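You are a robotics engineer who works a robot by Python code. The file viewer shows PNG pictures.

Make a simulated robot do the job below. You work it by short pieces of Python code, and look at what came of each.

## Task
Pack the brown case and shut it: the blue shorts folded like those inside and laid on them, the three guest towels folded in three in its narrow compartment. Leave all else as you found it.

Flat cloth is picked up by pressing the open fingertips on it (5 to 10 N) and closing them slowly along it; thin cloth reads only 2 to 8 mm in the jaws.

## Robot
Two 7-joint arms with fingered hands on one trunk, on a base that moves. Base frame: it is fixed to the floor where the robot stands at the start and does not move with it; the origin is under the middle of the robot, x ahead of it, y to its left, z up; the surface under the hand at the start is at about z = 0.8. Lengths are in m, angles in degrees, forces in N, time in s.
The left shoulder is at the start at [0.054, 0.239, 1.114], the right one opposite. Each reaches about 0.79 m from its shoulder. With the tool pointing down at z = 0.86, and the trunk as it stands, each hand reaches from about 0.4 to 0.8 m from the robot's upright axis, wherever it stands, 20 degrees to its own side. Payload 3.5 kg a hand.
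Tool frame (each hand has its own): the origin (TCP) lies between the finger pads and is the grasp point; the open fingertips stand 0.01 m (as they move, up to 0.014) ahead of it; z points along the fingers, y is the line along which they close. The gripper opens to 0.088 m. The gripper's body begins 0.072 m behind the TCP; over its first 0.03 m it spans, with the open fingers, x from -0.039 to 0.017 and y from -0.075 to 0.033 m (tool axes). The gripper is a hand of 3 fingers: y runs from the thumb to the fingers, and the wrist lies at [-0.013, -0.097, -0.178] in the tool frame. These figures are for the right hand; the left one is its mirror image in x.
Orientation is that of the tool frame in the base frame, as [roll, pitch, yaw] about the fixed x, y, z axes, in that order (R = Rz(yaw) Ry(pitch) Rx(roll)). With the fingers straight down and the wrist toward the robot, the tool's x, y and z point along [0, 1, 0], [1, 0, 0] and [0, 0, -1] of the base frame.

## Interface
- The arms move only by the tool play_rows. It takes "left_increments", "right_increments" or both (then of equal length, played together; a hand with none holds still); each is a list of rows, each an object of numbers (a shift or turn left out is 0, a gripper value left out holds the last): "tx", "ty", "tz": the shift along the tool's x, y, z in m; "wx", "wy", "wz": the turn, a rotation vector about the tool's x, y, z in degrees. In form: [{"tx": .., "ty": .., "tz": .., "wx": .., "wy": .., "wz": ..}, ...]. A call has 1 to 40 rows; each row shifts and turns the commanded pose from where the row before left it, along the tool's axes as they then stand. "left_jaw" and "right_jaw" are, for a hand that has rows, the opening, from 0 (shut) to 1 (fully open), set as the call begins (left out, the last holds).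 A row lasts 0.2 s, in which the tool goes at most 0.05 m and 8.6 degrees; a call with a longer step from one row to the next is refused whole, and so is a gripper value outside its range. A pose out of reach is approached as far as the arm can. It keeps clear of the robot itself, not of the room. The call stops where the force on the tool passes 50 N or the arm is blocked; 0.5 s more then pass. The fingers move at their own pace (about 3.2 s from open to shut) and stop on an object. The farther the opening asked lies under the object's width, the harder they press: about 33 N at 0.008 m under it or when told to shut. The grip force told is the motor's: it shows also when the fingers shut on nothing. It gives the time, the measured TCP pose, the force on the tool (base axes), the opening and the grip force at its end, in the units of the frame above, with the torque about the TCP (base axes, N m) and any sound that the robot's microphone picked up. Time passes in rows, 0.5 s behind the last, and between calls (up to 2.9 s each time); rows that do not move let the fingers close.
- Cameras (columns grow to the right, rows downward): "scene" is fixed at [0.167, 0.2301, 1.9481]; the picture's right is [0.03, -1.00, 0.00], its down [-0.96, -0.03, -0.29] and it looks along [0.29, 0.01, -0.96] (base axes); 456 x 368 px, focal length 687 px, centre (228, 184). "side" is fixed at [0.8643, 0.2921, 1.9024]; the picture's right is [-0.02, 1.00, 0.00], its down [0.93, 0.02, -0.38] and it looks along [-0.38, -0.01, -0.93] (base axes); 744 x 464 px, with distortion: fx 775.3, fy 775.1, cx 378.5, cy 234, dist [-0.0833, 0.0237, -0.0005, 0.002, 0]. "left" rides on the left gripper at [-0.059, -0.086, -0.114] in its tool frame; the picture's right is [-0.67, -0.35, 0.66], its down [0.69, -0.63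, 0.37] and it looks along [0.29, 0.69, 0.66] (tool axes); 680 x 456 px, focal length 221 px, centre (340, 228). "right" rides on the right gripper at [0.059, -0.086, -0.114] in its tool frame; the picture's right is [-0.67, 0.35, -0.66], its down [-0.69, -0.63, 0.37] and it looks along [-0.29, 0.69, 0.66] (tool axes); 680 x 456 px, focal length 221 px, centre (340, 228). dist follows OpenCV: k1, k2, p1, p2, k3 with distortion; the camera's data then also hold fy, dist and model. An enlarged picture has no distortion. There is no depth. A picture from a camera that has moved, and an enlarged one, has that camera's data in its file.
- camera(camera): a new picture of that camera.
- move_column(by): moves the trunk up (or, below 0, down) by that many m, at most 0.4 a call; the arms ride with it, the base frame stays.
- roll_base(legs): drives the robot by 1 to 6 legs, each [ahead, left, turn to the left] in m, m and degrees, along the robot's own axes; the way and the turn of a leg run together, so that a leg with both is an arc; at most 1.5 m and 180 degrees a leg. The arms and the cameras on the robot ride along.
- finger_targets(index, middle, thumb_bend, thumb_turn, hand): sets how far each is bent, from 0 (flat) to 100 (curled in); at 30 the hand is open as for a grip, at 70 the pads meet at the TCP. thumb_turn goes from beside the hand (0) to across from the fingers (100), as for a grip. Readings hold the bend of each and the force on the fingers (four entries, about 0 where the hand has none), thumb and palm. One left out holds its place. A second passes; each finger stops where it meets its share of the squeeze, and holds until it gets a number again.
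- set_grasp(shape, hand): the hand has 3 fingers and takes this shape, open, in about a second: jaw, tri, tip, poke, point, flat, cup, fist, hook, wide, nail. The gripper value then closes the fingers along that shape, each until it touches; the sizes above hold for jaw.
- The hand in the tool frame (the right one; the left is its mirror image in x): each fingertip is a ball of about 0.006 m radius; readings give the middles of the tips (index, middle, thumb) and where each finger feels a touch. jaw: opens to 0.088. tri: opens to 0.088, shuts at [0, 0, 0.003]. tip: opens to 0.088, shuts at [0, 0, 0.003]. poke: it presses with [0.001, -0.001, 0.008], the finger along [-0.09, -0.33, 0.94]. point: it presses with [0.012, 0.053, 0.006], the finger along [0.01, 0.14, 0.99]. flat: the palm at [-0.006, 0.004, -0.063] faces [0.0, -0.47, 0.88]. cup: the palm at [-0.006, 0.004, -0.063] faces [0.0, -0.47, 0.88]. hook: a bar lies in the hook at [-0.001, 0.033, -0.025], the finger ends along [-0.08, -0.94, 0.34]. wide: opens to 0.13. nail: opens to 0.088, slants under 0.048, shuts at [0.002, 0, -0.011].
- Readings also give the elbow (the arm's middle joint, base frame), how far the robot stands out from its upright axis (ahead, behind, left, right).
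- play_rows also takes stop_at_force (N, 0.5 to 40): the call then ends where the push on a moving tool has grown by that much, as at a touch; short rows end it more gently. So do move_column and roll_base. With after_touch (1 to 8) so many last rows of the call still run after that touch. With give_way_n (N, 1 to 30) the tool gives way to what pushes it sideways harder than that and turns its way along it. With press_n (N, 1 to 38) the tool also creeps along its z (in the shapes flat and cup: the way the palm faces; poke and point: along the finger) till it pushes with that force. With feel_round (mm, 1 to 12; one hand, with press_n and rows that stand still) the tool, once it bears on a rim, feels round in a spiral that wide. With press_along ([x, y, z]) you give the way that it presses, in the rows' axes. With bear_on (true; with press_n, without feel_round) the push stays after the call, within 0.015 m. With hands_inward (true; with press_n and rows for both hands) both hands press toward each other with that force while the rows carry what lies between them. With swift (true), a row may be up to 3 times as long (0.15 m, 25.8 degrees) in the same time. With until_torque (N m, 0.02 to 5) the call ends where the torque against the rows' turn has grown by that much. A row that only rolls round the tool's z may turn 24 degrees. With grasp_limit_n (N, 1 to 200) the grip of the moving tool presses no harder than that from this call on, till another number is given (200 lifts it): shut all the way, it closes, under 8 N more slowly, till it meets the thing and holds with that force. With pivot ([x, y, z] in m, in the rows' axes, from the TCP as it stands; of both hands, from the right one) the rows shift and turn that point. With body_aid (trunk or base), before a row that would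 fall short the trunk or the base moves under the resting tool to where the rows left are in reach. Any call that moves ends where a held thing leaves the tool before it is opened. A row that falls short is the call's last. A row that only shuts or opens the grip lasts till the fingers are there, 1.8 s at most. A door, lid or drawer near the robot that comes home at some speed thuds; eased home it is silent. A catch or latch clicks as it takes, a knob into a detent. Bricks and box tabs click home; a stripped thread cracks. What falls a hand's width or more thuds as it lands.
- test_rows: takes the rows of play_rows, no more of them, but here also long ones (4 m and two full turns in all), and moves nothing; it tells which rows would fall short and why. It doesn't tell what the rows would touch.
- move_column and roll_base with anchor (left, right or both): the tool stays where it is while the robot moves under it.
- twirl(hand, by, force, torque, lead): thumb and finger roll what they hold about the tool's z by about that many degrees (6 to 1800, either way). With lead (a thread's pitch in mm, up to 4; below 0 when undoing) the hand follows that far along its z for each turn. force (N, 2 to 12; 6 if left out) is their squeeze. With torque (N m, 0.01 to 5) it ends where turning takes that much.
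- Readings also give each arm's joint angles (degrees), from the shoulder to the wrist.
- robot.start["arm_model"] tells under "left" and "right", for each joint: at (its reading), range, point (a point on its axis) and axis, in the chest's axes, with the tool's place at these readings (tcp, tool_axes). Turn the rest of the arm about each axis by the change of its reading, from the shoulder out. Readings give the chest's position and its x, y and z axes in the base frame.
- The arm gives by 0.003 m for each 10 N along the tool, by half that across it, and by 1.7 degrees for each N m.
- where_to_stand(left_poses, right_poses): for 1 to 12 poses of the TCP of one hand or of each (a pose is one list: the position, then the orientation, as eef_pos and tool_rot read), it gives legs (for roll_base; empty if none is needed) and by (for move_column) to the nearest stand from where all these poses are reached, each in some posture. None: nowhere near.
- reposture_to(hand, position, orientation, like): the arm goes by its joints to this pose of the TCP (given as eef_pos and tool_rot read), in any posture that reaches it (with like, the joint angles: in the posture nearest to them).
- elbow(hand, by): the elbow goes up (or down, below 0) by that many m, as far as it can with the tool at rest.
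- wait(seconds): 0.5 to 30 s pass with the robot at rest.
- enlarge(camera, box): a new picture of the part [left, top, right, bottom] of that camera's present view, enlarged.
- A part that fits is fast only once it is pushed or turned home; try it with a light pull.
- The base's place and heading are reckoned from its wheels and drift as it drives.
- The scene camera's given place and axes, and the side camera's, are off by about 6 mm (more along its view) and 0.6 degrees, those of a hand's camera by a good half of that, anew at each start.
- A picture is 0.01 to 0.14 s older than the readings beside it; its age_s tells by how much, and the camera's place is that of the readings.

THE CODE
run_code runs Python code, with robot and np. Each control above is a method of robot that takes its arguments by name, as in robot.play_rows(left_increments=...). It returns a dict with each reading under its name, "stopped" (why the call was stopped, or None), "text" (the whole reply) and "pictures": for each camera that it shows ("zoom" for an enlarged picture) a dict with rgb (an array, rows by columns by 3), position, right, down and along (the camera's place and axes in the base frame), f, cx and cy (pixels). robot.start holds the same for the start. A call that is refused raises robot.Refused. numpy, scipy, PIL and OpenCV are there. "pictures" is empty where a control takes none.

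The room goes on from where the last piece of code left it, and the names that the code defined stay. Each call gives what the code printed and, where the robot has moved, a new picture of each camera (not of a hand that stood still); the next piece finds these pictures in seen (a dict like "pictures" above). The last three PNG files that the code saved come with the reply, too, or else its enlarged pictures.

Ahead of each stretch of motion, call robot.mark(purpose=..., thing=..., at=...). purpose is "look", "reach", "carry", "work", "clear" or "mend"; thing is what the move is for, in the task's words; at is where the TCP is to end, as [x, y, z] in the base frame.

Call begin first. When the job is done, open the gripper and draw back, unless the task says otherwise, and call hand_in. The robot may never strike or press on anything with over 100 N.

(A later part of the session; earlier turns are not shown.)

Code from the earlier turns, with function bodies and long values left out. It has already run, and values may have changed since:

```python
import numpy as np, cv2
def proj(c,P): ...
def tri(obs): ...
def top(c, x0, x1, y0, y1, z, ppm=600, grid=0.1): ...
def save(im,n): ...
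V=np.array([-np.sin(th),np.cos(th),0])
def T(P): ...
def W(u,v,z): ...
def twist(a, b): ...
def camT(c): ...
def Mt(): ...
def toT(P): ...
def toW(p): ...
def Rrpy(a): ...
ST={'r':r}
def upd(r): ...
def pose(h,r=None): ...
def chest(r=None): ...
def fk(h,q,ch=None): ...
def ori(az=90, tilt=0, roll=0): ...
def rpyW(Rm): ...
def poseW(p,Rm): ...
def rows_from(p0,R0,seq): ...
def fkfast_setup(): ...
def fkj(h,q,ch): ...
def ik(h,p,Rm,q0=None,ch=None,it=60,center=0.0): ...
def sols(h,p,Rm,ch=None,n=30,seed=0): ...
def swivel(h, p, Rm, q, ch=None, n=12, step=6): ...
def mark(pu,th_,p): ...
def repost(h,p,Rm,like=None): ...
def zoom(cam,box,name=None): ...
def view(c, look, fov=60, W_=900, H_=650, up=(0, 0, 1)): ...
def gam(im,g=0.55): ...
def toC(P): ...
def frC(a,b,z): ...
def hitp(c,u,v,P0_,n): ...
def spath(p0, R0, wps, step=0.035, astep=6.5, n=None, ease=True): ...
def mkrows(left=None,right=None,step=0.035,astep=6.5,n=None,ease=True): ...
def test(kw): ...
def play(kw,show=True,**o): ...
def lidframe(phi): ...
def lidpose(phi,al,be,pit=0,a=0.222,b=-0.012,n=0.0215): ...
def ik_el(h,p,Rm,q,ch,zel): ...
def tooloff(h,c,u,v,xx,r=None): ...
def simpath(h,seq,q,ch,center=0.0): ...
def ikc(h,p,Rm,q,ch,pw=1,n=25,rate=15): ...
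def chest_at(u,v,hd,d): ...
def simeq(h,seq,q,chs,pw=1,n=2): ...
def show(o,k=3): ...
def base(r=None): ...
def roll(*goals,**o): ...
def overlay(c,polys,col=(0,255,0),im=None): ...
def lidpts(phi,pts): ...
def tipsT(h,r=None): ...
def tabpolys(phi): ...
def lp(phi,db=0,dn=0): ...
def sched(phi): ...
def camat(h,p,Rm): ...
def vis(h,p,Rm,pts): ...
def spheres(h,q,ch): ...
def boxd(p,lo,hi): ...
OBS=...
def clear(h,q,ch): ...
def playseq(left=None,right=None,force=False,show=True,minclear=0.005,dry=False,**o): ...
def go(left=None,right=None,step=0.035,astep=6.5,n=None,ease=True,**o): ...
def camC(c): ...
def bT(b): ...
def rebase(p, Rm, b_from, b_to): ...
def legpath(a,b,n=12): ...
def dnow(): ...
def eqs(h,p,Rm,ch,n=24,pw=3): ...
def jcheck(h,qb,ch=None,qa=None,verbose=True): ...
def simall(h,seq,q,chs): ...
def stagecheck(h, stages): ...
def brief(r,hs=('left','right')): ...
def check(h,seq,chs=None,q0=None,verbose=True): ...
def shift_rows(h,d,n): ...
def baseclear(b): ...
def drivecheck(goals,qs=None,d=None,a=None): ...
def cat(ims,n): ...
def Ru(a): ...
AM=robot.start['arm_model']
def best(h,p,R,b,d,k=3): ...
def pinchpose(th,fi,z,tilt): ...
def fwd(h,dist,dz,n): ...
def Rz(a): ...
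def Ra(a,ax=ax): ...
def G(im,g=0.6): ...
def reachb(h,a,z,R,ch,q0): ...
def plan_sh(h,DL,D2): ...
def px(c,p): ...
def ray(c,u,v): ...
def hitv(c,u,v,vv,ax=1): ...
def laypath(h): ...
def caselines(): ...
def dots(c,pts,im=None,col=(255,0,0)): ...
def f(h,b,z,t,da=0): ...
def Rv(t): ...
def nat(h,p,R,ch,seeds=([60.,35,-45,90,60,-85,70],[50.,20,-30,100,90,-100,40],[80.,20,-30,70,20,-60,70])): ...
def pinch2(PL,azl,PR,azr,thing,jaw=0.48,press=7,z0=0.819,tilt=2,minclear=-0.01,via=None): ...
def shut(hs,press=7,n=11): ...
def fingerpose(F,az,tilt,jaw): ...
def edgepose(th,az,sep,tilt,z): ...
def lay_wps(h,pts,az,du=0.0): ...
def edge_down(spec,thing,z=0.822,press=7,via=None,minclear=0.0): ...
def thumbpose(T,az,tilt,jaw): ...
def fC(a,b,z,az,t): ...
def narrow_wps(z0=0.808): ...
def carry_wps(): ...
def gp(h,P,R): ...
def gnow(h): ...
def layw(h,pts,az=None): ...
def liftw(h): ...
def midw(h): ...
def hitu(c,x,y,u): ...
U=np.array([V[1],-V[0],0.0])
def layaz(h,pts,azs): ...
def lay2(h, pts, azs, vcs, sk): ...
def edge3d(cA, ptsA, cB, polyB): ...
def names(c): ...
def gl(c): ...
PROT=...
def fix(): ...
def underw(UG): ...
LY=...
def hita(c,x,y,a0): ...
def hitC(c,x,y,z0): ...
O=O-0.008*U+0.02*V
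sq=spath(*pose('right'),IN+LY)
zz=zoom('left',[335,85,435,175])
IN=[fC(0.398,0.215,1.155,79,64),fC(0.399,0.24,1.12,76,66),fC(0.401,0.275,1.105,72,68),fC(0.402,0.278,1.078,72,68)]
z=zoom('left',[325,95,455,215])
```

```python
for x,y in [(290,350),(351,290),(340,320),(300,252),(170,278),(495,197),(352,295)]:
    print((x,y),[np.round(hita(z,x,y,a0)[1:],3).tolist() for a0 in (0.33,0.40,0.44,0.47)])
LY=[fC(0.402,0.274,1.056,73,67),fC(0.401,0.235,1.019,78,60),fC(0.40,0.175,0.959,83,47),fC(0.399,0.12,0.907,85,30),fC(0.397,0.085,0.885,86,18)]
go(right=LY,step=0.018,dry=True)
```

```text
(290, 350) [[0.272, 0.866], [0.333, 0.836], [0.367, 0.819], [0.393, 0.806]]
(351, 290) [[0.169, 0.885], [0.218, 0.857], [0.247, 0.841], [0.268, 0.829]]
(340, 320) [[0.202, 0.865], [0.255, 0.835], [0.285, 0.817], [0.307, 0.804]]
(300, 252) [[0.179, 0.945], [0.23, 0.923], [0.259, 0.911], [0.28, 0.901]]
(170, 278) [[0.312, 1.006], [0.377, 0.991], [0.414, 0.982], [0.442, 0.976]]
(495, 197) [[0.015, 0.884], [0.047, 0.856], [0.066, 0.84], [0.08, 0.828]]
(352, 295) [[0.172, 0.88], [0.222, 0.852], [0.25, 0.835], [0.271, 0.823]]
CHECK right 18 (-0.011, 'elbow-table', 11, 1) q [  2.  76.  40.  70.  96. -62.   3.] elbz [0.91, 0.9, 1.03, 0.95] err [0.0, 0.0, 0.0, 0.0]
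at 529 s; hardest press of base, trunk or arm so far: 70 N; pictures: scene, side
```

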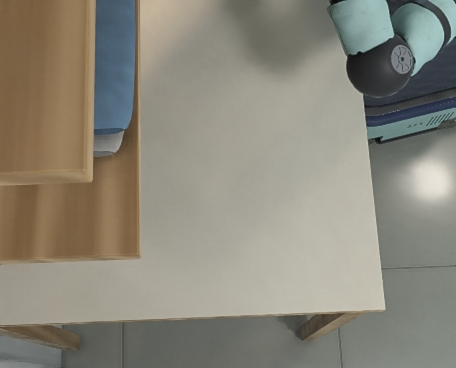

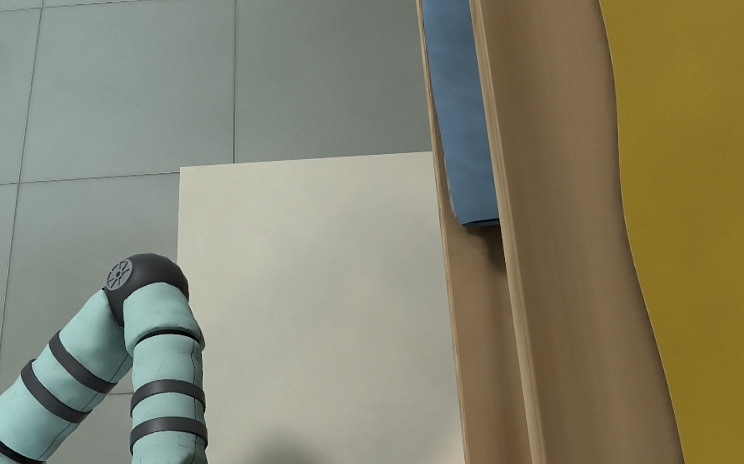

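```python
z=zoom('left',[345,125,415,185])
im=dots(z,[frC(a_,b_,0.828) for a_ in (0.325,0.40,0.475) for b_ in (0.24,0.27,0.30,0.327)])
im=dots(z,[frC(a_,0.327,zz_) for a_ in (0.325,0.40,0.475) for zz_ in (0.886,)],im,(0,255,0))
cat([G(im,0.5)],'a.png')
```

```text
at 529 s; hardest press of base, trunk or arm so far: 70 N; pictures: a.png
```

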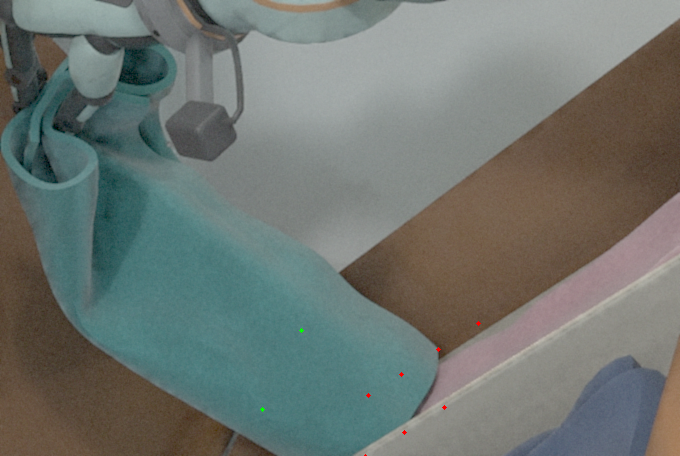

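```python
LY=[fC(0.402,0.257,1.068,74,66),fC(0.401,0.226,1.028,78,60),fC(0.40,0.178,0.966,83,48)]
mark('carry','teal guest towel',LY[-1][0])
r=go(right=LY,step=0.016,minclear=-0.03,stop_at_force=None) if False else go(right=LY,step=0.016,minclear=-0.03)
print(toC(pose('right')[0]))
z=zoom('left',[335,105,445,205]);save(G(z['rgb'],0.55),'a.png')
```

```text
CHECK right 12 (-0.001, 'elbow-table', 11, 1) q [ 21.  73.  32.  61.  93. -31. -19.] elbz [0.91, 0.89, 0.97, 0.94] err [0.0, 0.0, 0.0, 0.0]
t 532.2 stopped: None | base [  0.781  -0.247 103.8  ]
  right [1.382 0.492 0.967] z [ 0.09  0.74 -0.67] y [0.08 0.66 0.74] F [-2.5  1.6  2.8] gap 0.0 grip 25.2 q [ 13.  81.  23.  60. 107. -20. -24.] elb [1.27 0.03 0.97]
[0.399 0.177 0.967]
at 532 s; hardest press of base, trunk or arm so far: 70 N; pictures: scene, right, side, a.png
```

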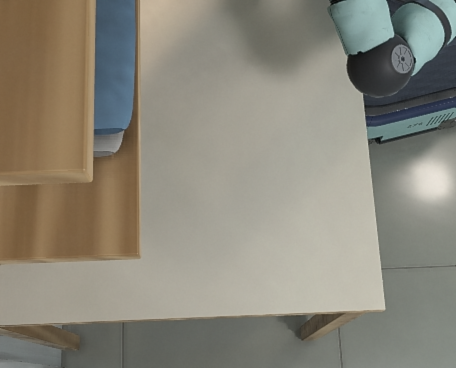

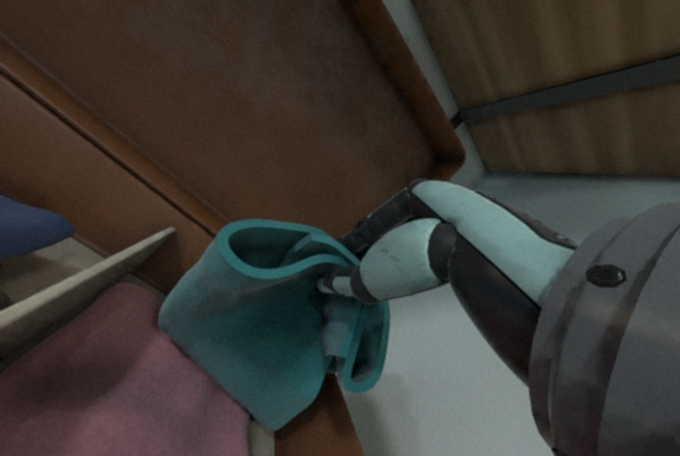

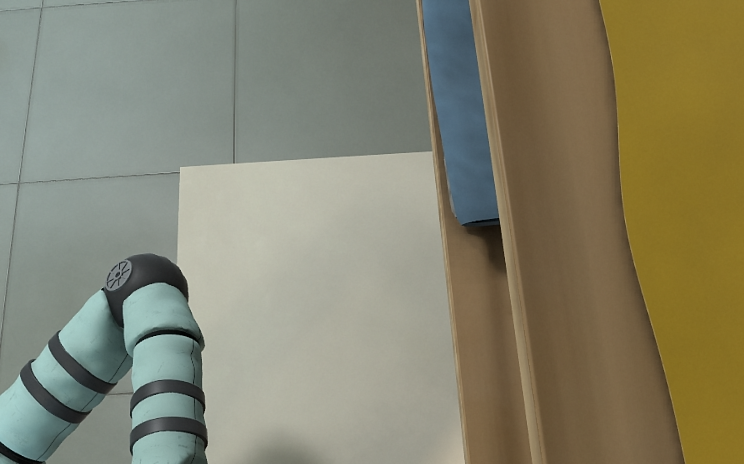

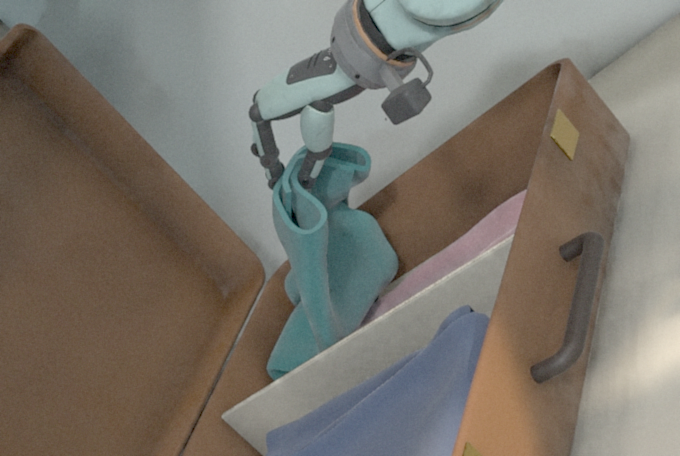

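```python
LY=[fC(0.396,0.122,0.912,85,31),fC(0.394,0.086,0.888,86,18),fC(0.393,0.064,0.878,87,9)]
mark('carry','teal guest towel',LY[-1][0])
r=go(right=LY,step=0.016,astep=5,minclear=-0.03)
print(toC(pose('right')[0]))
z=zoom('left',[345,105,455,205]);save(G(z['rgb'],0.55),'a.png')
```

```text
CHECK right 11 (0.013, 'elbow-table', 5, 1) q [ -8.  84.  37.  69. 107. -63.   5.] elbz [0.92, 0.93, 1.04, 1.0] err [0.0, 0.0, 0.0, 0.0]
t 535.0 stopped: None | base [  0.781  -0.247 103.8  ]
  right [1.371 0.379 0.878] z [ 0.01  0.15 -0.99] y [0.05 0.99 0.15] F [-0.5  1.7  1.3] gap 0.0 grip 24.9 q [-22.  92.  37.  68. 119. -52.  -0.] elb [ 1.28 -0.02  1.04]
[0.393 0.064 0.878]
at 535 s; hardest press of base, trunk or arm so far: 70 N; pictures: scene, right, side, a.png
```

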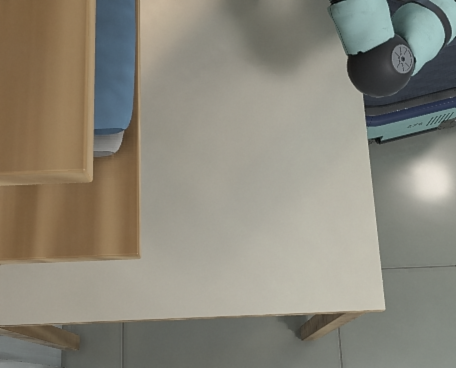

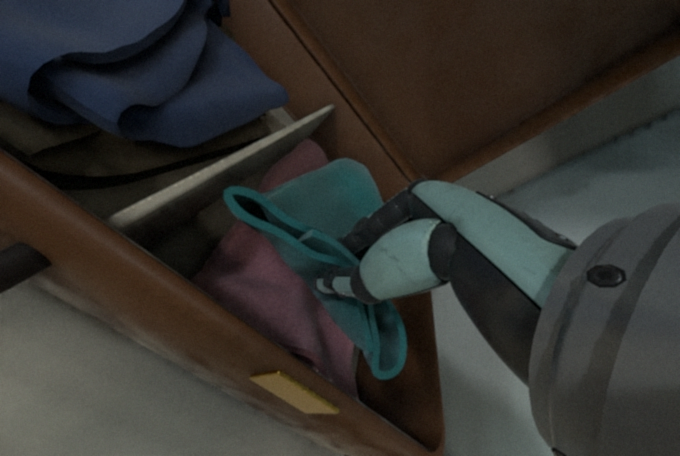

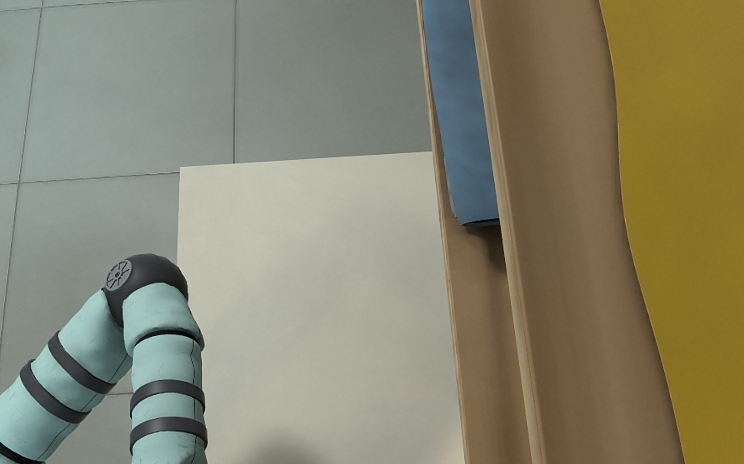

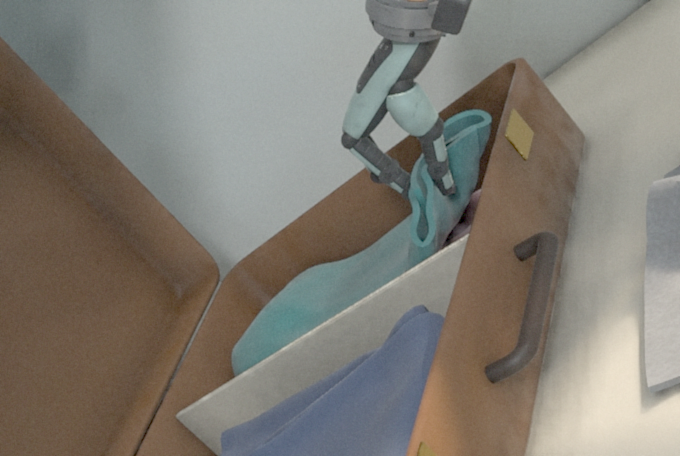

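```python
w=[fC(0.393,0.06,0.858,87,3)]
mark('carry','teal guest towel',w[-1][0])
r=go(right=w,step=0.008,minclear=-0.03,stop_at_force=10)
mark('clear','teal guest towel',frC(0.39,0.06,0.96))
r=play({'right_increments':[dict(tx=0.0)]*4},right_jaw=0.3)
r=go(right=[fC(0.392,0.054,0.885,87,3),fC(0.39,0.055,0.96,87,5)],step=0.02,minclear=-0.03)
z=zoom('left',[345,105,455,205]);save(G(z['rgb'],0.55),'a.png')
z2=zoom('right',[150,130,470,450]);save(G(z2['rgb'],0.5),'b.png')
```

```text
CHECK right 3 (0.048, 'flange-case', 2, 3) q [-11.  92.  27.  65. 118. -59.   2.] elbz [0.93, 0.95, 1.05, 1.03] err [0.0, 0.0, 0.0, 0.0]
t 536.5 stopped: None | base [  0.781  -0.247 103.8  ]
  right [1.37  0.376 0.858] z [ 0.    0.05 -1.  ] y [0.05 1.   0.05] F [-1.5 -0.6  2.7] gap 0.0 grip 24.8 q [-16.  96.  25.  63. 125. -55.  -2.] elb [ 1.28 -0.    1.05]
t 538.6 stopped: None | base [  0.781  -0.247 103.8  ]
  right [1.369 0.375 0.859] z [ 0.    0.05 -1.  ] y [0.05 1.   0.05] F [-0.8  0.2  1. ] gap 0.0277 grip 0.0 q [-17.  96.  26.  64. 124. -55.  -1.] elb [ 1.28 -0.    1.05]
CHECK right 6 (0.061, 'flange-case', 0, 3) q [-11.  93.  45.  64. 116. -78.  11.] elbz [0.97, 0.99, 1.07, 1.05] err [0.0, 0.0, 0.0, 0.0]
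t 540.2 stopped: None | base [  0.781  -0.247 103.8  ]
  right [1.368 0.369 0.961] z [ 0.    0.09 -1.  ] y [0.06 0.99 0.09] F [ 0.2  1.5 -1. ] gap 0.0277 grip 0.2 q [-23.  96.  51.  63. 121. -73.   8.] elb [ 1.28 -0.01  1.06]
at 540 s; hardest press of base, trunk or arm so far: 70 N; pictures: scene, right, side, a.png, b.png
```

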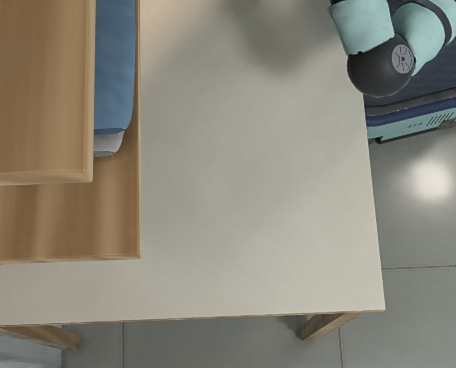

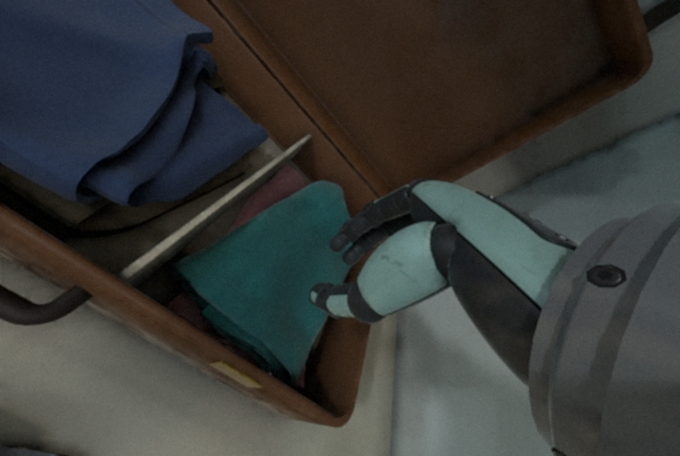

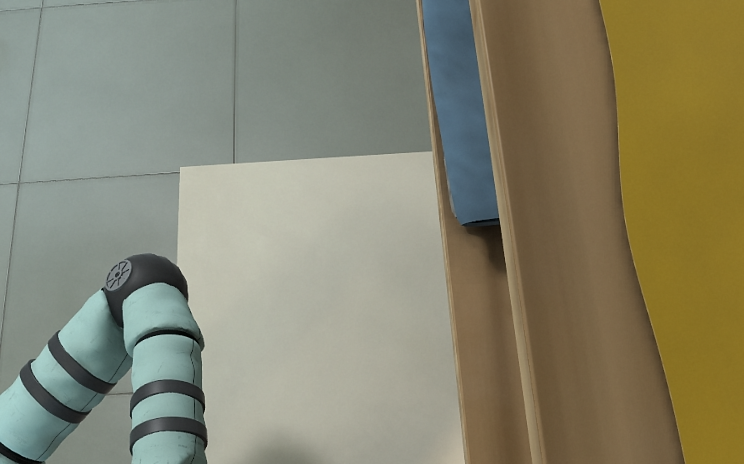

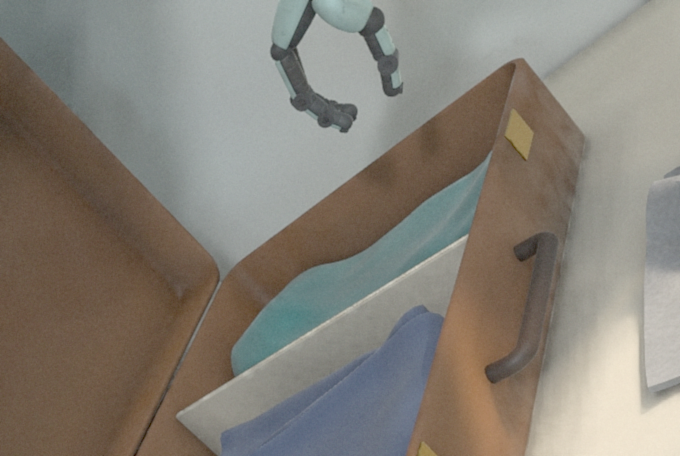

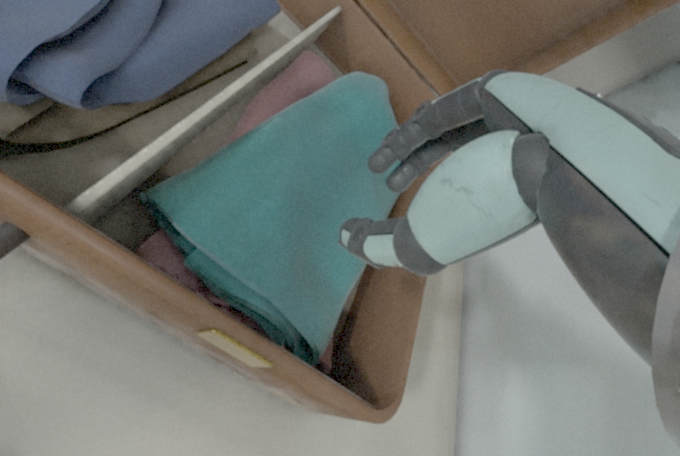

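```python
z3=zoom('right',[220,150,400,330]);save(G(z3['rgb'],0.45),'b.png')
a=top(camC(z2),0.25,0.55,-0.03,0.37,0.84,1400,0.05);b=top(camC(z),0.25,0.55,-0.03,0.37,0.84,1400,0.05)
cat([G(a,0.5),G(b,0.6)],'both.png')
```

```text
at 540 s; hardest press of base, trunk or arm so far: 70 N; pictures: b.png, both.png
```

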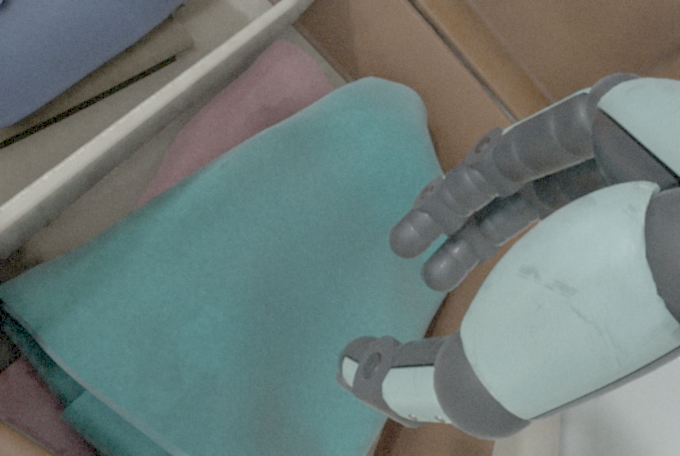

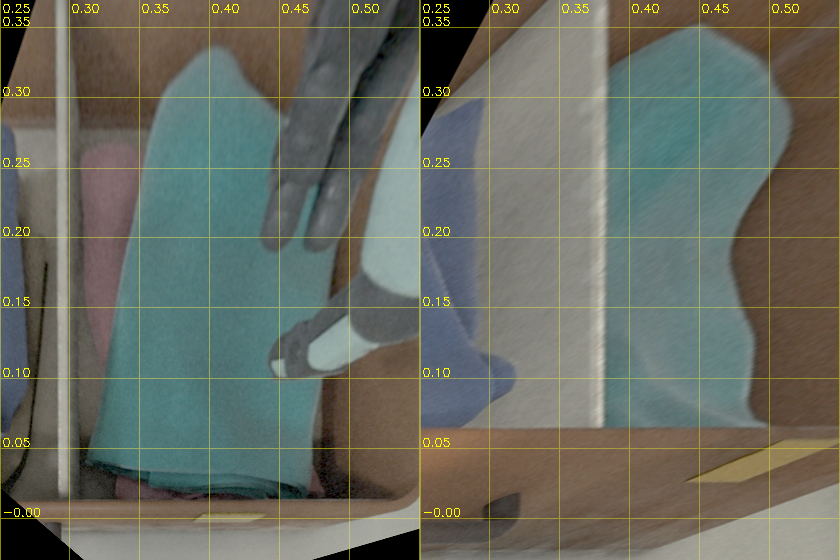

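```python
zg=zoom('left',[450,60,610,205]);save(G(zg['rgb'],0.7),'a.png')
a=top(zg,1.05,1.45,-0.05,0.35,0.805,1600,0.05);save(G(a,0.7),'b.png')
print(zg['position'])
```

```text
[0.638 0.06  1.147]
at 540 s; hardest press of base, trunk or arm so far: 70 N; pictures: a.png, b.png
```

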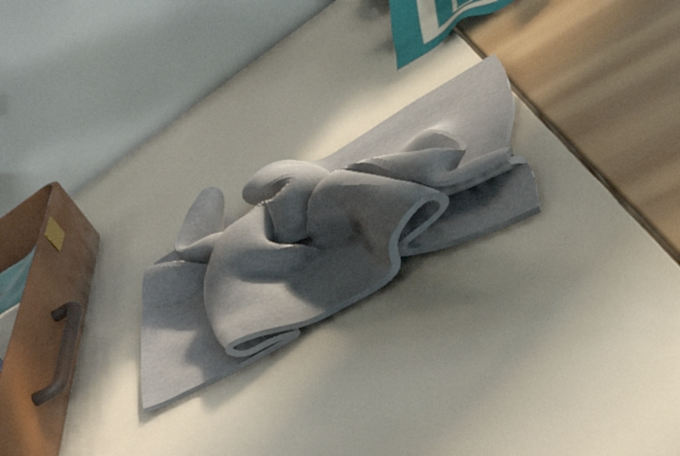

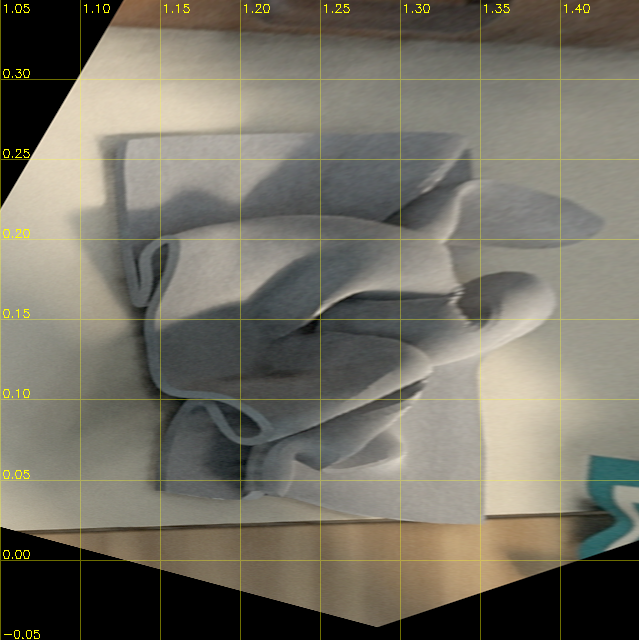

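```python
print(OBS)
for B_ in [(0.775,-0.235,50),(0.775,-0.235,60),(0.775,-0.235,70),(0.775,-0.235,80),(0.76,-0.26,55),(0.76,-0.26,65),(0.76,-0.26,75),(0.775,-0.245,88),(0.74,-0.28,55),(0.74,-0.28,65),(0.70,-0.26,50)]:
    print(B_,round(baseclear(B_),3))
```

```text
{'table': ([-0.02, 0.0, 0.68], [1.62, 0.76, 0.803]), 'side': ([1.03, -0.75, 0], [1.65, 0.02, 0.785]), 'shelf': ([-0.04, 0.32, 1.345], [1.62, 0.76, 1.8]), 'wall': ([-2, 0.715, 0], [3, 1, 3]), 'wall2': ([1.6, -2, 0], [2, 1, 3]), 'br1': ([1.13, 0.45, 1.33], [1.16, 0.76, 1.35]), 'door': ([-1.3, 0.71, 0], [0, 1, 2.1]), 'handle': ([-0.36, 0.665, 0.98], [-0.18, 0.75, 1.07]), 'br0': ([0.0, 0.68, 1.23], [1.6, 0.76, 1.35])}
(0.775, -0.235, 50) 0.014
(0.775, -0.235, 60) 0.019
(0.775, -0.235, 70) 0.03
(0.775, -0.235, 80) 0.047
(0.76, -0.26, 55) 0.031
(0.76, -0.26, 65) 0.038
(0.76, -0.26, 75) 0.053
(0.775, -0.245, 88) 0.052
(0.74, -0.28, 55) 0.05
(0.74, -0.28, 65) 0.059
(0.7, -0.26, 50) 0.088
at 540 s; hardest press of base, trunk or arm so far: 70 N; pictures: none, as the robot has not moved
```

```python
def trial(B_,wl_,wr_,pre_r,dd=None):
    print('--',B_)
    pl0=rebase(*wl_[0],base(),B_)
    stagecheck('left',[('rows',[pl0]),('ride',B_),('rows',wl_[1:])])
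    stagecheck('right',[('rows',pre_r),('roll',B_),('rows',wr_)])
pre_r=[(np.array([1.36,0.33,1.04]),ori(92,5)),(np.array([1.32,0.24,1.02]),ori(100,-4))]
for azl,azr in [(76,104),(88,92)]:
  for B_ in [(0.765,-0.26,60),(0.765,-0.26,72),(0.775,-0.245,85)]:
    trial(B_,[(np.array([1.09,0.2,0.98]),ori(azl-10,0)),(np.array([1.145,0.24,0.812]),ori(azl,-4))],[(np.array([1.32,0.24,0.812]),ori(azr,-4))],pre_r)
pts=[(u_,v_,0.81) for u_ in (1.13,1.24,1.35) for v_ in (0.02,0.1,0.18,0.26)]
print(vis('right',*pre_r[0],pts),vis('right',*pre_r[1],pts),vis('right',*pre_r[0],[frC(a_,b_,0.85) for a_ in (0.33,0.4,0.48) for b_ in (0.2,0.3)]))
```

```text
-- (0.765, -0.26, 60)
[14, 22, 28] CHECK left 28 (0.029, 'elbow-table', 27, 0) q [110.  16. -84.  65.  92. -97. 122.] elbz [0.89, 1.0, 1.05, 1.04] err [0.0, 0.0, 0.0, 0.0]
[7, 15, 22] CHECK right 22 (0.076, 'palm-table', 21, 1) q [-64. 145.  67.  81. 136. -32. -18.] elbz [0.92, 1.11, 1.11, 1.11] err [0.0, 0.077, 0.077, 0.077]
-- (0.765, -0.26, 72)
[12, 20, 26] CHECK left 26 (0.052, 'palm-table', 25, 0) q [113.  -9. -76.  34.  85. -90. 102.] elbz [0.96, 1.0, 1.03, 1.02] err [0.0, 0.0, 0.0, 0.0]
[7, 15, 22] CHECK right 22 (0.052, 'palm-table', 21, 0) q [-64. 145.  54.  65. 162. -43. -32.] elbz [0.93, 1.1, 1.1, 1.1] err [0.0, 0.005, 0.005, 0.005]
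-- (0.775, -0.245, 85)
[10, 18, 24] CHECK left 24 (0.054, 'palm-table', 23, 0) q [123. -21. -90.  29.  99. -76.  95.] elbz [1.03, 1.03, 1.03, 1.03] err [0.023, 0.023, 0.023, 0.023]
[7, 15, 22] CHECK right 22 (0.052, 'palm-table', 21, 0) q [-42. 121.  29.  84. 153. -37. -30.] elbz [0.97, 1.12, 1.12, 1.12] err [0.0, 0.0, 0.0, 0.0]
-- (0.765, -0.26, 60)
[16, 24, 30] CHECK left 30 (0.051, 'elbow-table', 29, 0) q [ 114.   12.  -89.   59.  100. -101.  133.] elbz [0.91, 1.02, 1.06, 1.05] err [0.0, 0.0, 0.0, 0.0]
[7, 15, 22] CHECK right 22 (0.075, 'palm-table', 21, 3) q [-64. 145.  68.  83. 120. -30.   6.] elbz [0.92, 1.11, 1.11, 1.11] err [0.0, 0.073, 0.073, 0.073]
-- (0.765, -0.26, 72)
[14, 22, 28] CHECK left 28 (0.052, 'palm-table', 27, 0) q [117. -21. -78.  11.  90. -90. 103.] elbz [1.01, 1.01, 1.02, 1.02] err [0.002, 0.002, 0.002, 0.002]
[7, 15, 22] CHECK right 22 (0.052, 'palm-table', 21, 0) q [-64. 144.  56.  68. 144. -38.  -9.] elbz [0.94, 1.1, 1.11, 1.1] err [0.0, 0.0, 0.001, 0.001]
-- (0.775, -0.245, 85)
[12, 20, 26] CHECK left 26 (0.058, 'palm-table', 25, 0) q [121. -21. -82.  30.  92. -86. 110.] elbz [1.03, 1.03, 1.03, 1.03] err [0.033, 0.033, 0.033, 0.033]
[7, 15, 22] CHECK right 22 (0.052, 'palm-table', 21, 0) q [-34. 121.  22.  89. 134. -31.  -4.] elbz [0.98, 1.13, 1.12, 1.13] err [0.0, 0.0, 0.0, 0.0]
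0.16666666666666666 0.6666666666666666 1.0
at 540 s; hardest press of base, trunk or arm so far: 70 N; pictures: none, as the robot has not moved
```

```python
CP=[(1.127,0.255,0.805),(1.34,0.255,0.805),(1.33,0.2,0.85),(1.15,0.035,0.805),(1.35,0.015,0.805),(1.25,0.14,0.84)]
for p_,az_,t_ in [((1.32,0.22,1.03),100,-4),((1.33,0.16,1.03),100,-10),((1.35,0.16,1.02),110,-12),((1.34,0.18,1.02),115,-10),((1.34,0.14,1.0),100,-15),((1.33,0.18,1.0),120,-5)]:
    print(p_,az_,t_,[int(vis('right',p_,ori(az_,t_),[c_])) for c_ in CP])
PR=(np.array([1.34,0.17,1.02]),ori(108,-10))
for q_,el_,m_ in sols('right',*PR,n=60): print(np.round(q_),el_,round(m_))
```

```text
(1.32, 0.22, 1.03) 100 -4 [1, 1, 1, 0, 0, 1]
(1.33, 0.16, 1.03) 100 -10 [1, 1, 1, 1, 1, 1]
(1.35, 0.16, 1.02) 110 -12 [1, 1, 1, 1, 1, 1]
(1.34, 0.18, 1.02) 115 -10 [1, 1, 1, 1, 1, 1]
(1.34, 0.14, 1.0) 100 -15 [1, 1, 1, 1, 1, 1]
(1.33, 0.18, 1.0) 120 -5 [1, 1, 1, 1, 1, 1]
[137.  58.  87.  87.  34. 130.  13.] [1.089 0.162 1.2  ] 33
[ 138.   58.   87.   87.  -53. -129.  -73.] [1.089 0.161 1.202] 32
[ -45.   78.   94.   85. -122.  125.  112.] [ 1.296 -0.113  1.05 ] 21
[ -24.   78.   88.   85.  151. -147.   37.] [ 1.297 -0.077  1.009] 13
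[ -21.   78.   88.   85. -154.  151.   94.] [ 1.297 -0.071  1.004] 10
[ 159.  142.  -92.   87.  151. -152.   36.] [ 1.279 -0.068  1.009] 5
[ 100.  145.  -79.   86.  154. -100.   -5.] [ 1.258 -0.138  1.128] 2
[ 121.   59.   83.   87.  -14. -162.  -49.] [1.103 0.186 1.144] 2
[168.  58.  94.  87. -96. -95. -82.] [1.095 0.077 1.281] 2
[ -64.   77.   98.   85.  147. -109.    8.] [ 1.288 -0.135  1.093] 2
[121.  59.  83.  87.  21. 162. -13.] [1.103 0.186 1.143] 2
[ 96. 145. -78.  86. -84.  98. 113.] [ 1.255 -0.139  1.137] 2
at 540 s; hardest press of base, trunk or arm so far: 70 N; pictures: none, as the robot has not moved
```

```python
BG=(0.765,-0.26,64)
for PQ in [(np.array([1.33,0.37,1.02]),ori(98,4)),(np.array([1.29,0.36,1.02]),ori(100,4))]:
    print(PQ[0])
    for q_,el_,m_ in sols('right',*PQ,n=60):
        if 20<q_[0]<130 and q_[1]<100 and q_[4]>0 and q_[5]<0: print(np.round(q_),el_,round(m_))
    for s_ in ([70,80,-40,70,110,-90,20],[100,80,-70,70,110,-80,20]):
        q_,e_,ea_,pts_=ik('right',PQ[0],PQ[1],np.array(s_,float),chest(),center=0.0);print('ik',np.round(q_),round(e_,4),pts_[3])
```

```text
[1.33 0.37 1.02]
[  26.   89.   38.   61.  114. -109.   15.] [1.265 0.048 1.026] 50
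[  69.   66.   57.   64.   85. -155.   24.] [1.183 0.156 0.989] 9
ik [ 50. 122. -46.  63. 159. -68. -13.] 0.0 [1.245 0.002 1.155]
ik [ 90. 118. -72.  65. 144. -75.  -4.] 0.0001 [1.259 0.001 1.127]
[1.29 0.36 1.02]
[  46.   73.   47.   75.  109. -142.   35.] [1.229 0.101 0.966] 22
[  57.   66.   52.   76.  109. -162.   44.] [1.198 0.136 0.96 ] 2
[ 100.   49.   78.   77.   36. -162.   -3.] [1.073 0.22  1.05 ] 2
ik [ 53. 128. -50.  75. 158. -62. -11.] 0.0 [ 1.241 -0.02   1.173]
ik [ 91. 122. -71.  77. 141. -71.   1.] 0.0 [ 1.262 -0.02   1.133]
at 540 s; hardest press of base, trunk or arm so far: 70 N; pictures: none, as the robot has not moved
```

```python
for B_ in [(0.765,-0.26,58),(0.765,-0.26,66),(0.77,-0.25,75)]:
    ch_=chest_at(*B_,-0.08);print('--',B_)
    for P_,R_ in [(np.array([1.32,0.24,0.812]),ori(100,-4)),(np.array([1.33,0.17,1.02]),ori(105,-10))]:
        for s_ in ([55,75,-30,100,90,-80,54],[90,60,-50,90,90,-80,54]):
            q_,e_,ea_,pts_=ik('right',P_,R_,np.array(s_,float),ch_,center=0.05);print('  R',P_,np.round(q_),round(e_,4),pts_[3],clear('right',q_,ch_))
    for s_ in ([100,20,-70,70,85,-95,110],):
        q_,e_,ea_,pts_=ik('left',np.array([1.145,0.24,0.812]),ori(72,-4),np.array(s_,float),ch_,center=0.05);print('  L',np.round(q_),round(e_,4),pts_[3],clear('left',q_,ch_))
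ch_=chest()
for q1 in (-45,0,45,90,135):
    print(q1,[fkj('right',np.array([q1,q2,0,60,90,-60,0.]),ch_)[2][3].round(2).tolist() for q2 in (60,90,120)])
print(AM['right']['range'])
```

```text
-- (0.765, -0.26, 58)
  R [1.32  0.24  0.812] [ 80.  43. -36.  57.  97. -84.   3.] 0.0 [ 1.272 -0.114  0.95 ] (np.float64(0.05231053495920494), 'palm-table')
  R [1.32  0.24  0.812] [ 84.  47. -48.  58. 104. -77.   2.] 0.0 [ 1.281 -0.119  0.972] (np.float64(0.0523105348797374), 'palm-table')
  R [1.33 0.17 1.02] [ 101.   55.  -39.   58.  126. -119.   19.] 0.0 [ 1.29  -0.129  1.07 ] (np.float64(0.17598771282642905), 'wrist-wall2')
  R [1.33 0.17 1.02] [ 105.   58.  -49.   59.  130. -112.   16.] 0.0 [ 1.293 -0.139  1.087] (np.float64(0.17598886164039013), 'wrist-wall2')
  L [ 103.   20.  -73.   71.   86. -104.  120.] 0.0 [0.823 0.205 1.007] (np.float64(0.05231053338172047), 'palm-table')
-- (0.765, -0.26, 66)
  R [1.32  0.24  0.812] [ 70.  57. -32.  70. 100. -83.   8.] 0.0 [ 1.295 -0.119  0.947] (np.float64(0.052310534353038826), 'palm-table')
  R [1.32  0.24  0.812] [ 75.  62. -46.  70. 106. -74.   6.] 0.0 [ 1.304 -0.124  0.976] (np.float64(0.05231053419043656), 'palm-table')
  R [1.33 0.17 1.02] [  93.   70.  -36.   69.  131. -119.   23.] 0.0 [ 1.309 -0.131  1.065] (np.float64(0.17598660921962156), 'wrist-wall2')
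  R [1.33 0.17 1.02] [  98.   74.  -47.   69.  134. -111.   19.] 0.0 [ 1.31  -0.142  1.084] (np.float64(0.17598784359828018), 'wrist-wall2')
  L [106.   5. -72.  54.  82. -98. 110.] 0.0 [0.82  0.159 1.006] (np.float64(0.05231053404252277), 'palm-table')
-- (0.77, -0.25, 75)
  R [1.32  0.24  0.812] [ 53.  74. -25.  83. 105. -77.  11.] 0.0 [ 1.319 -0.125  0.963] (np.float64(0.05231053362715314), 'palm-table')
  R [1.32  0.24  0.812] [ 61.  81. -42.  83. 111. -66.   8.] 0.0 [ 1.324 -0.127  1.002] (np.float64(0.052310533571860815), 'palm-table')
  R [1.33 0.17 1.02] [  77.   89.  -27.   80.  137. -115.   24.] 0.0 [ 1.323 -0.136  1.07 ] (np.float64(0.17598648202765305), 'wrist-wall2')
  R [1.33 0.17 1.02] [  86.   93.  -42.   81.  139. -107.   18.] 0.0 [ 1.321 -0.147  1.092] (np.float64(0.1759879299549058), 'wrist-wall2')
  L [112. -13. -70.  33.  79. -89.  96.] 0.0 [0.827 0.102 1.01 ] (np.float64(0.05231056115361514), 'palm-table')
-45 [[1.27, -0.2, 0.96], [1.3, -0.07, 1.04], [1.24, 0.06, 1.11]]
0 [[1.25, -0.04, 0.86], [1.28, 0.01, 1.0], [1.23, 0.04, 1.15]]
45 [[1.18, 0.12, 0.89], [1.25, 0.08, 1.03], [1.24, 0.01, 1.17]]
90 [[1.11, 0.21, 1.04], [1.21, 0.11, 1.11], [1.25, -0.03, 1.15]]
135 [[1.07, 0.16, 1.22], [1.2, 0.08, 1.18], [1.27, -0.04, 1.12]]
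[[-66.0, 170.0], [-23.0, 147.0], [-147.0, 147.0], [2.0, 144.0], [-164.0, 164.0], [-164.0, 164.0], [-172.0, 172.0]]
at 540 s; hardest press of base, trunk or arm so far: 70 N; pictures: none, as the robot has not moved
```

```python
def sc(h,stages,q0=None):
    d_,ends=stagecheck(h,stages);print('     ',[e[0].tolist() for e in ends])
BG=(0.768,-0.258,63)
LOOK=(np.array([1.33,0.17,1.0]),ori(104,-8))
sc('right',[('roll',BG)])
sc('right',[('roll',BG),('rows',[LOOK])])
sc('right',[('rows',[(np.array([1.27,0.35,0.98]),ori(100,10))]),('roll',BG),('rows',[LOOK])])
sc('right',[('rows',[(np.array([1.25,0.33,0.98]),ori(115,15))]),('roll',BG),('rows',[LOOK])])
p0_,R0_=rebase(*LOOK,base(),BG);print(p0_)
sc('right',[('rows',[(np.array([1.2,0.39,1.0]),ori(110,5)),(p0_,R0_)]),('ride',BG)])
```

```text
[8] CHECK right 8 (0.141, 'wrist-wall2', 6, 2) q [-64. 145.  82.  69. 118. -35.   9.] elbz [1.12, 1.12, 1.12, 1.12] err [0.114, 0.114, 0.121, 0.114]
      [[-64.0, 145.0, 82.0, 69.0, 118.0, -35.0, 9.0], [-64.0, 145.0, 82.0, 69.0, 118.0, -35.0, 9.0], [-62.0, 145.0, 70.0, 61.0, 162.0, -31.0, -30.0], [-64.0, 145.0, 82.0, 69.0, 118.0, -35.0, 9.0]]
[8, 15] CHECK right 15 (0.139, 'wrist-wall2', 9, 2) q [-60. 145.  90.  60. 145. -86.  -1.] elbz [1.13, 1.13, 1.13, 1.13] err [0.114, 0.114, 0.121, 0.114]
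      [[-60.0, 145.0, 90.0, 60.0, 145.0, -86.0, -1.0], [-60.0, 145.0, 90.0, 60.0, 145.0, -86.0, -1.0], [-60.0, 145.0, 90.0, 60.0, 145.0, -86.0, -1.0], [-60.0, 145.0, 90.0, 60.0, 145.0, -86.0, -1.0]]
[4, 12, 19] CHECK right 19 (0.087, 'elbow-table', 3, 1) q [-60. 145.  90.  60. 145. -86.  -1.] elbz [1.05, 1.06, 1.13, 1.13] err [0.0, 0.0, 0.086, 0.086]
      [[90.0, 66.0, -33.0, 71.0, 126.0, -114.0, 22.0], [93.0, 68.0, -40.0, 72.0, 128.0, -109.0, 20.0], [-60.0, 145.0, 90.0, 60.0, 145.0, -86.0, -1.0], [-60.0, 145.0, 90.0, 60.0, 145.0, -86.0, -1.0]]
[6, 14, 20] CHECK right 20 (0.064, 'elbow-table', 5, 1) q [  92.   68.  -38.   72.  127. -111.   21.] elbz [1.05, 1.06, 1.13, 1.05] err [0.0, 0.0, 0.073, 0.0]
      [[90.0, 66.0, -33.0, 71.0, 126.0, -114.0, 22.0], [93.0, 68.0, -39.0, 72.0, 127.0, -110.0, 20.0], [-60.0, 145.0, 90.0, 60.0, 145.0, -86.0, -1.0], [92.0, 68.0, -38.0, 72.0, 127.0, -111.0, 21.0]]
[0.926 0.445 1.   ]
[15, 23] CHECK right 23 (0.09, 'wrist-shelf', 14, 0) q [-60. 145.  90.  60. 145. -86.  -1.] elbz [1.05, 1.06, 1.17, 1.13] err [0.0, 0.0, 0.012, 0.005]
      [[90.0, 66.0, -33.0, 71.0, 126.0, -114.0, 22.0], [94.0, 69.0, -42.0, 72.0, 128.0, -108.0, 19.0], [-43.0, 145.0, 59.0, 63.0, 162.0, -74.0, -12.0], [-60.0, 145.0, 90.0, 60.0, 145.0, -86.0, -1.0]]
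at 540 s; hardest press of base, trunk or arm so far: 70 N; pictures: none, as the robot has not moved
```

```python
def fake(h,q,p,R,fn):
    r0=ST['r'];r1=dict(r0);r1[h+'_joint angles']=list(q);r1[h+'_eef_pos']=list(toW(p));r1[h+'_tool_rot']=rpyW(R);ST['r']=r1
    try: return fn()
    finally: ST['r']=r0
for PQ in [(np.array([1.25,0.33,1.0]),ori(108,4)),(np.array([1.21,0.33,1.0]),ori(110,4))]:
    for s_ in ([70,95,-35,85,125,-90,20],[90,95,-55,85,125,-90,20],[55,90,-10,85,125,-90,20]):
        q_,e_,ea_,pts_=ik('right',PQ[0],PQ[1],np.array(s_,float),chest(),center=0.0);print(PQ[0],'ik',np.round(q_),round(e_,4),pts_[3],jcheck('right',q_,verbose=False))
        fake('right',q_,*PQ,lambda:sc('right',[('roll',BG),('rows',[LOOK])]))
```

```text
[1.25 0.33 1.  ] ik [ 63. 133. -60.  89. 160. -57. -18.] 0.0 [ 1.241 -0.052  1.18 ] (np.float64(0.10831186250355879), 'wrist-shelf')
[8, 14] CHECK right 14 (0.131, 'wrist-shelf', 0, 0) q [  91.   67.  -36.   71.  126. -112.   21.] elbz [1.05, 1.06, 1.05, 1.05] err [0.0, 0.0, 0.0, 0.0]
      [[90.0, 66.0, -33.0, 71.0, 126.0, -114.0, 22.0], [93.0, 68.0, -40.0, 72.0, 128.0, -109.0, 20.0], [92.0, 67.0, -37.0, 71.0, 127.0, -112.0, 21.0], [91.0, 67.0, -36.0, 71.0, 126.0, -112.0, 21.0]]
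[1.25 0.33 1.  ] ik [ 80. 130. -69.  90. 150. -62. -10.] 0.0 [ 1.256 -0.054  1.154] (np.float64(0.09671406412948785), 'wrist-shelf')
[8, 14] CHECK right 14 (0.131, 'wrist-shelf', 0, 0) q [  95.   70.  -45.   72.  129. -106.   18.] elbz [1.05, 1.06, 1.08, 1.07] err [0.0, 0.0, 0.0, 0.0]
      [[90.0, 66.0, -33.0, 71.0, 126.0, -114.0, 22.0], [93.0, 68.0, -40.0, 72.0, 128.0, -109.0, 20.0], [100.0, 73.0, -54.0, 72.0, 132.0, -100.0, 15.0], [95.0, 70.0, -45.0, 72.0, 129.0, -106.0, 18.0]]
[1.25 0.33 1.  ] ik [   3.   84.   54.   87.  122. -107.   23.] 0.0001 [1.282 0.001 0.997] (np.float64(0.1044481252043564), 'elbow-table')
[8, 14] CHECK right 14 (0.131, 'wrist-shelf', 1, 0) q [  90.   65.  -32.   71.  125. -115.   23.] elbz [1.05, 1.06, 1.05, 1.04] err [0.0, 0.0, 0.0, 0.0]
      [[90.0, 66.0, -33.0, 71.0, 126.0, -114.0, 22.0], [93.0, 68.0, -40.0, 72.0, 128.0, -109.0, 20.0], [90.0, 66.0, -33.0, 71.0, 126.0, -114.0, 22.0], [90.0, 65.0, -32.0, 71.0, 125.0, -115.0, 23.0]]
[1.21 0.33 1.  ] ik [ 62. 134. -57.  96. 155. -54. -13.] 0.0 [ 1.238 -0.054  1.185] (np.float64(0.1075555406284294), 'wrist-shelf')
[8, 15] CHECK right 15 (0.13, 'wrist-shelf', 0, 0) q [  91.   67.  -36.   71.  127. -112.   21.] elbz [1.05, 1.06, 1.05, 1.05] err [0.0, 0.0, 0.0, 0.0]
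      [[90.0, 66.0, -33.0, 71.0, 126.0, -114.0, 22.0], [93.0, 69.0, -41.0, 72.0, 128.0, -109.0, 19.0], [91.0, 67.0, -36.0, 71.0, 126.0, -112.0, 21.0], [91.0, 67.0, -36.0, 71.0, 127.0, -112.0, 21.0]]
[1.21 0.33 1.  ] ik [ 80. 130. -66.  97. 145. -60.  -4.] 0.0001 [ 1.255 -0.055  1.155] (np.float64(0.09727755985784539), 'wrist-shelf')
[8, 15] CHECK right 15 (0.13, 'wrist-shelf', 0, 0) q [  95.   70.  -44.   72.  129. -106.   18.] elbz [1.05, 1.06, 1.08, 1.07] err [0.0, 0.0, 0.0, 0.0]
      [[90.0, 66.0, -33.0, 71.0, 126.0, -114.0, 22.0], [93.0, 69.0, -41.0, 72.0, 128.0, -109.0, 19.0], [99.0, 72.0, -53.0, 72.0, 131.0, -101.0, 15.0], [95.0, 70.0, -44.0, 72.0, 129.0, -106.0, 18.0]]
[1.21 0.33 1.  ] ik [   3.   84.   52.   93.  123. -105.   27.] 0.0 [1.282 0.003 0.998] (np.float64(0.10512370792573852), 'elbow-table')
[8, 15] CHECK right 15 (0.13, 'wrist-shelf', 2, 0) q [  91.   66.  -34.   71.  126. -113.   22.] elbz [1.05, 1.06, 1.05, 1.05] err [0.0, 0.0, 0.0, 0.0]
      [[90.0, 66.0, -33.0, 71.0, 126.0, -114.0, 22.0], [93.0, 69.0, -41.0, 72.0, 128.0, -109.0, 19.0], [91.0, 66.0, -34.0, 71.0, 126.0, -114.0, 22.0], [91.0, 66.0, -34.0, 71.0, 126.0, -113.0, 22.0]]
at 540 s; hardest press of base, trunk or arm so far: 70 N; pictures: none, as the robot has not moved
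```

```python
PQ=(np.array([1.25,0.32,0.99]),ori(108,8))
mark('clear','teal guest towel',PQ[0])
r=go(right=[PQ],step=0.03)
sc('right',[('roll',BG),('rows',[LOOK])]);sc('left',[('ride',BG)])
```

```text
CHECK right 6 (0.09, 'elbow-table', 4, 1) q [-15.  83.  63.  91. 122. -92.  16.] elbz [0.97, 0.98, 1.03, 1.01] err [0.0, 0.0, 0.0, 0.0]
t 542.6 stopped: None | base [  0.781  -0.247 103.8  ]
  right [1.25  0.322 0.989] z [-0.05  0.13 -0.99] y [-0.3   0.94  0.14] F [ 0.9 -0.1  1.5] gap 0.0277 grip 0.0 q [-26.  85.  67.  90. 125. -84.  12.] elb [ 1.29 -0.05  1.03]
[8, 14] CHECK right 14 (0.125, 'elbow-table', 5, 1) q [-60. 145.  90.  60. 145. -86.  -1.] elbz [1.05, 1.06, 1.13, 1.13] err [0.0, 0.0, 0.07, 0.07]
      [[90.0, 66.0, -33.0, 71.0, 126.0, -114.0, 22.0], [93.0, 68.0, -40.0, 72.0, 128.0, -109.0, 20.0], [-60.0, 145.0, 90.0, 60.0, 145.0, -86.0, -1.0], [-60.0, 145.0, 90.0, 60.0, 145.0, -86.0, -1.0]]
[8] CHECK left 8 (0.159, 'wrist-shelf', 5, 0) q [103.  59. -42. 124. 105. -65.  47.] elbz [1.08, 1.08, 1.09, 1.08] err [0.0, 0.0, 0.0, 0.0]
      [[101.0, 57.0, -40.0, 124.0, 105.0, -67.0, 48.0], [102.0, 58.0, -42.0, 124.0, 105.0, -66.0, 48.0], [104.0, 59.0, -43.0, 124.0, 105.0, -64.0, 47.0], [103.0, 59.0, -42.0, 124.0, 105.0, -65.0, 47.0]]
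at 543 s; hardest press of base, trunk or arm so far: 70 N; pictures: scene, right, side
```

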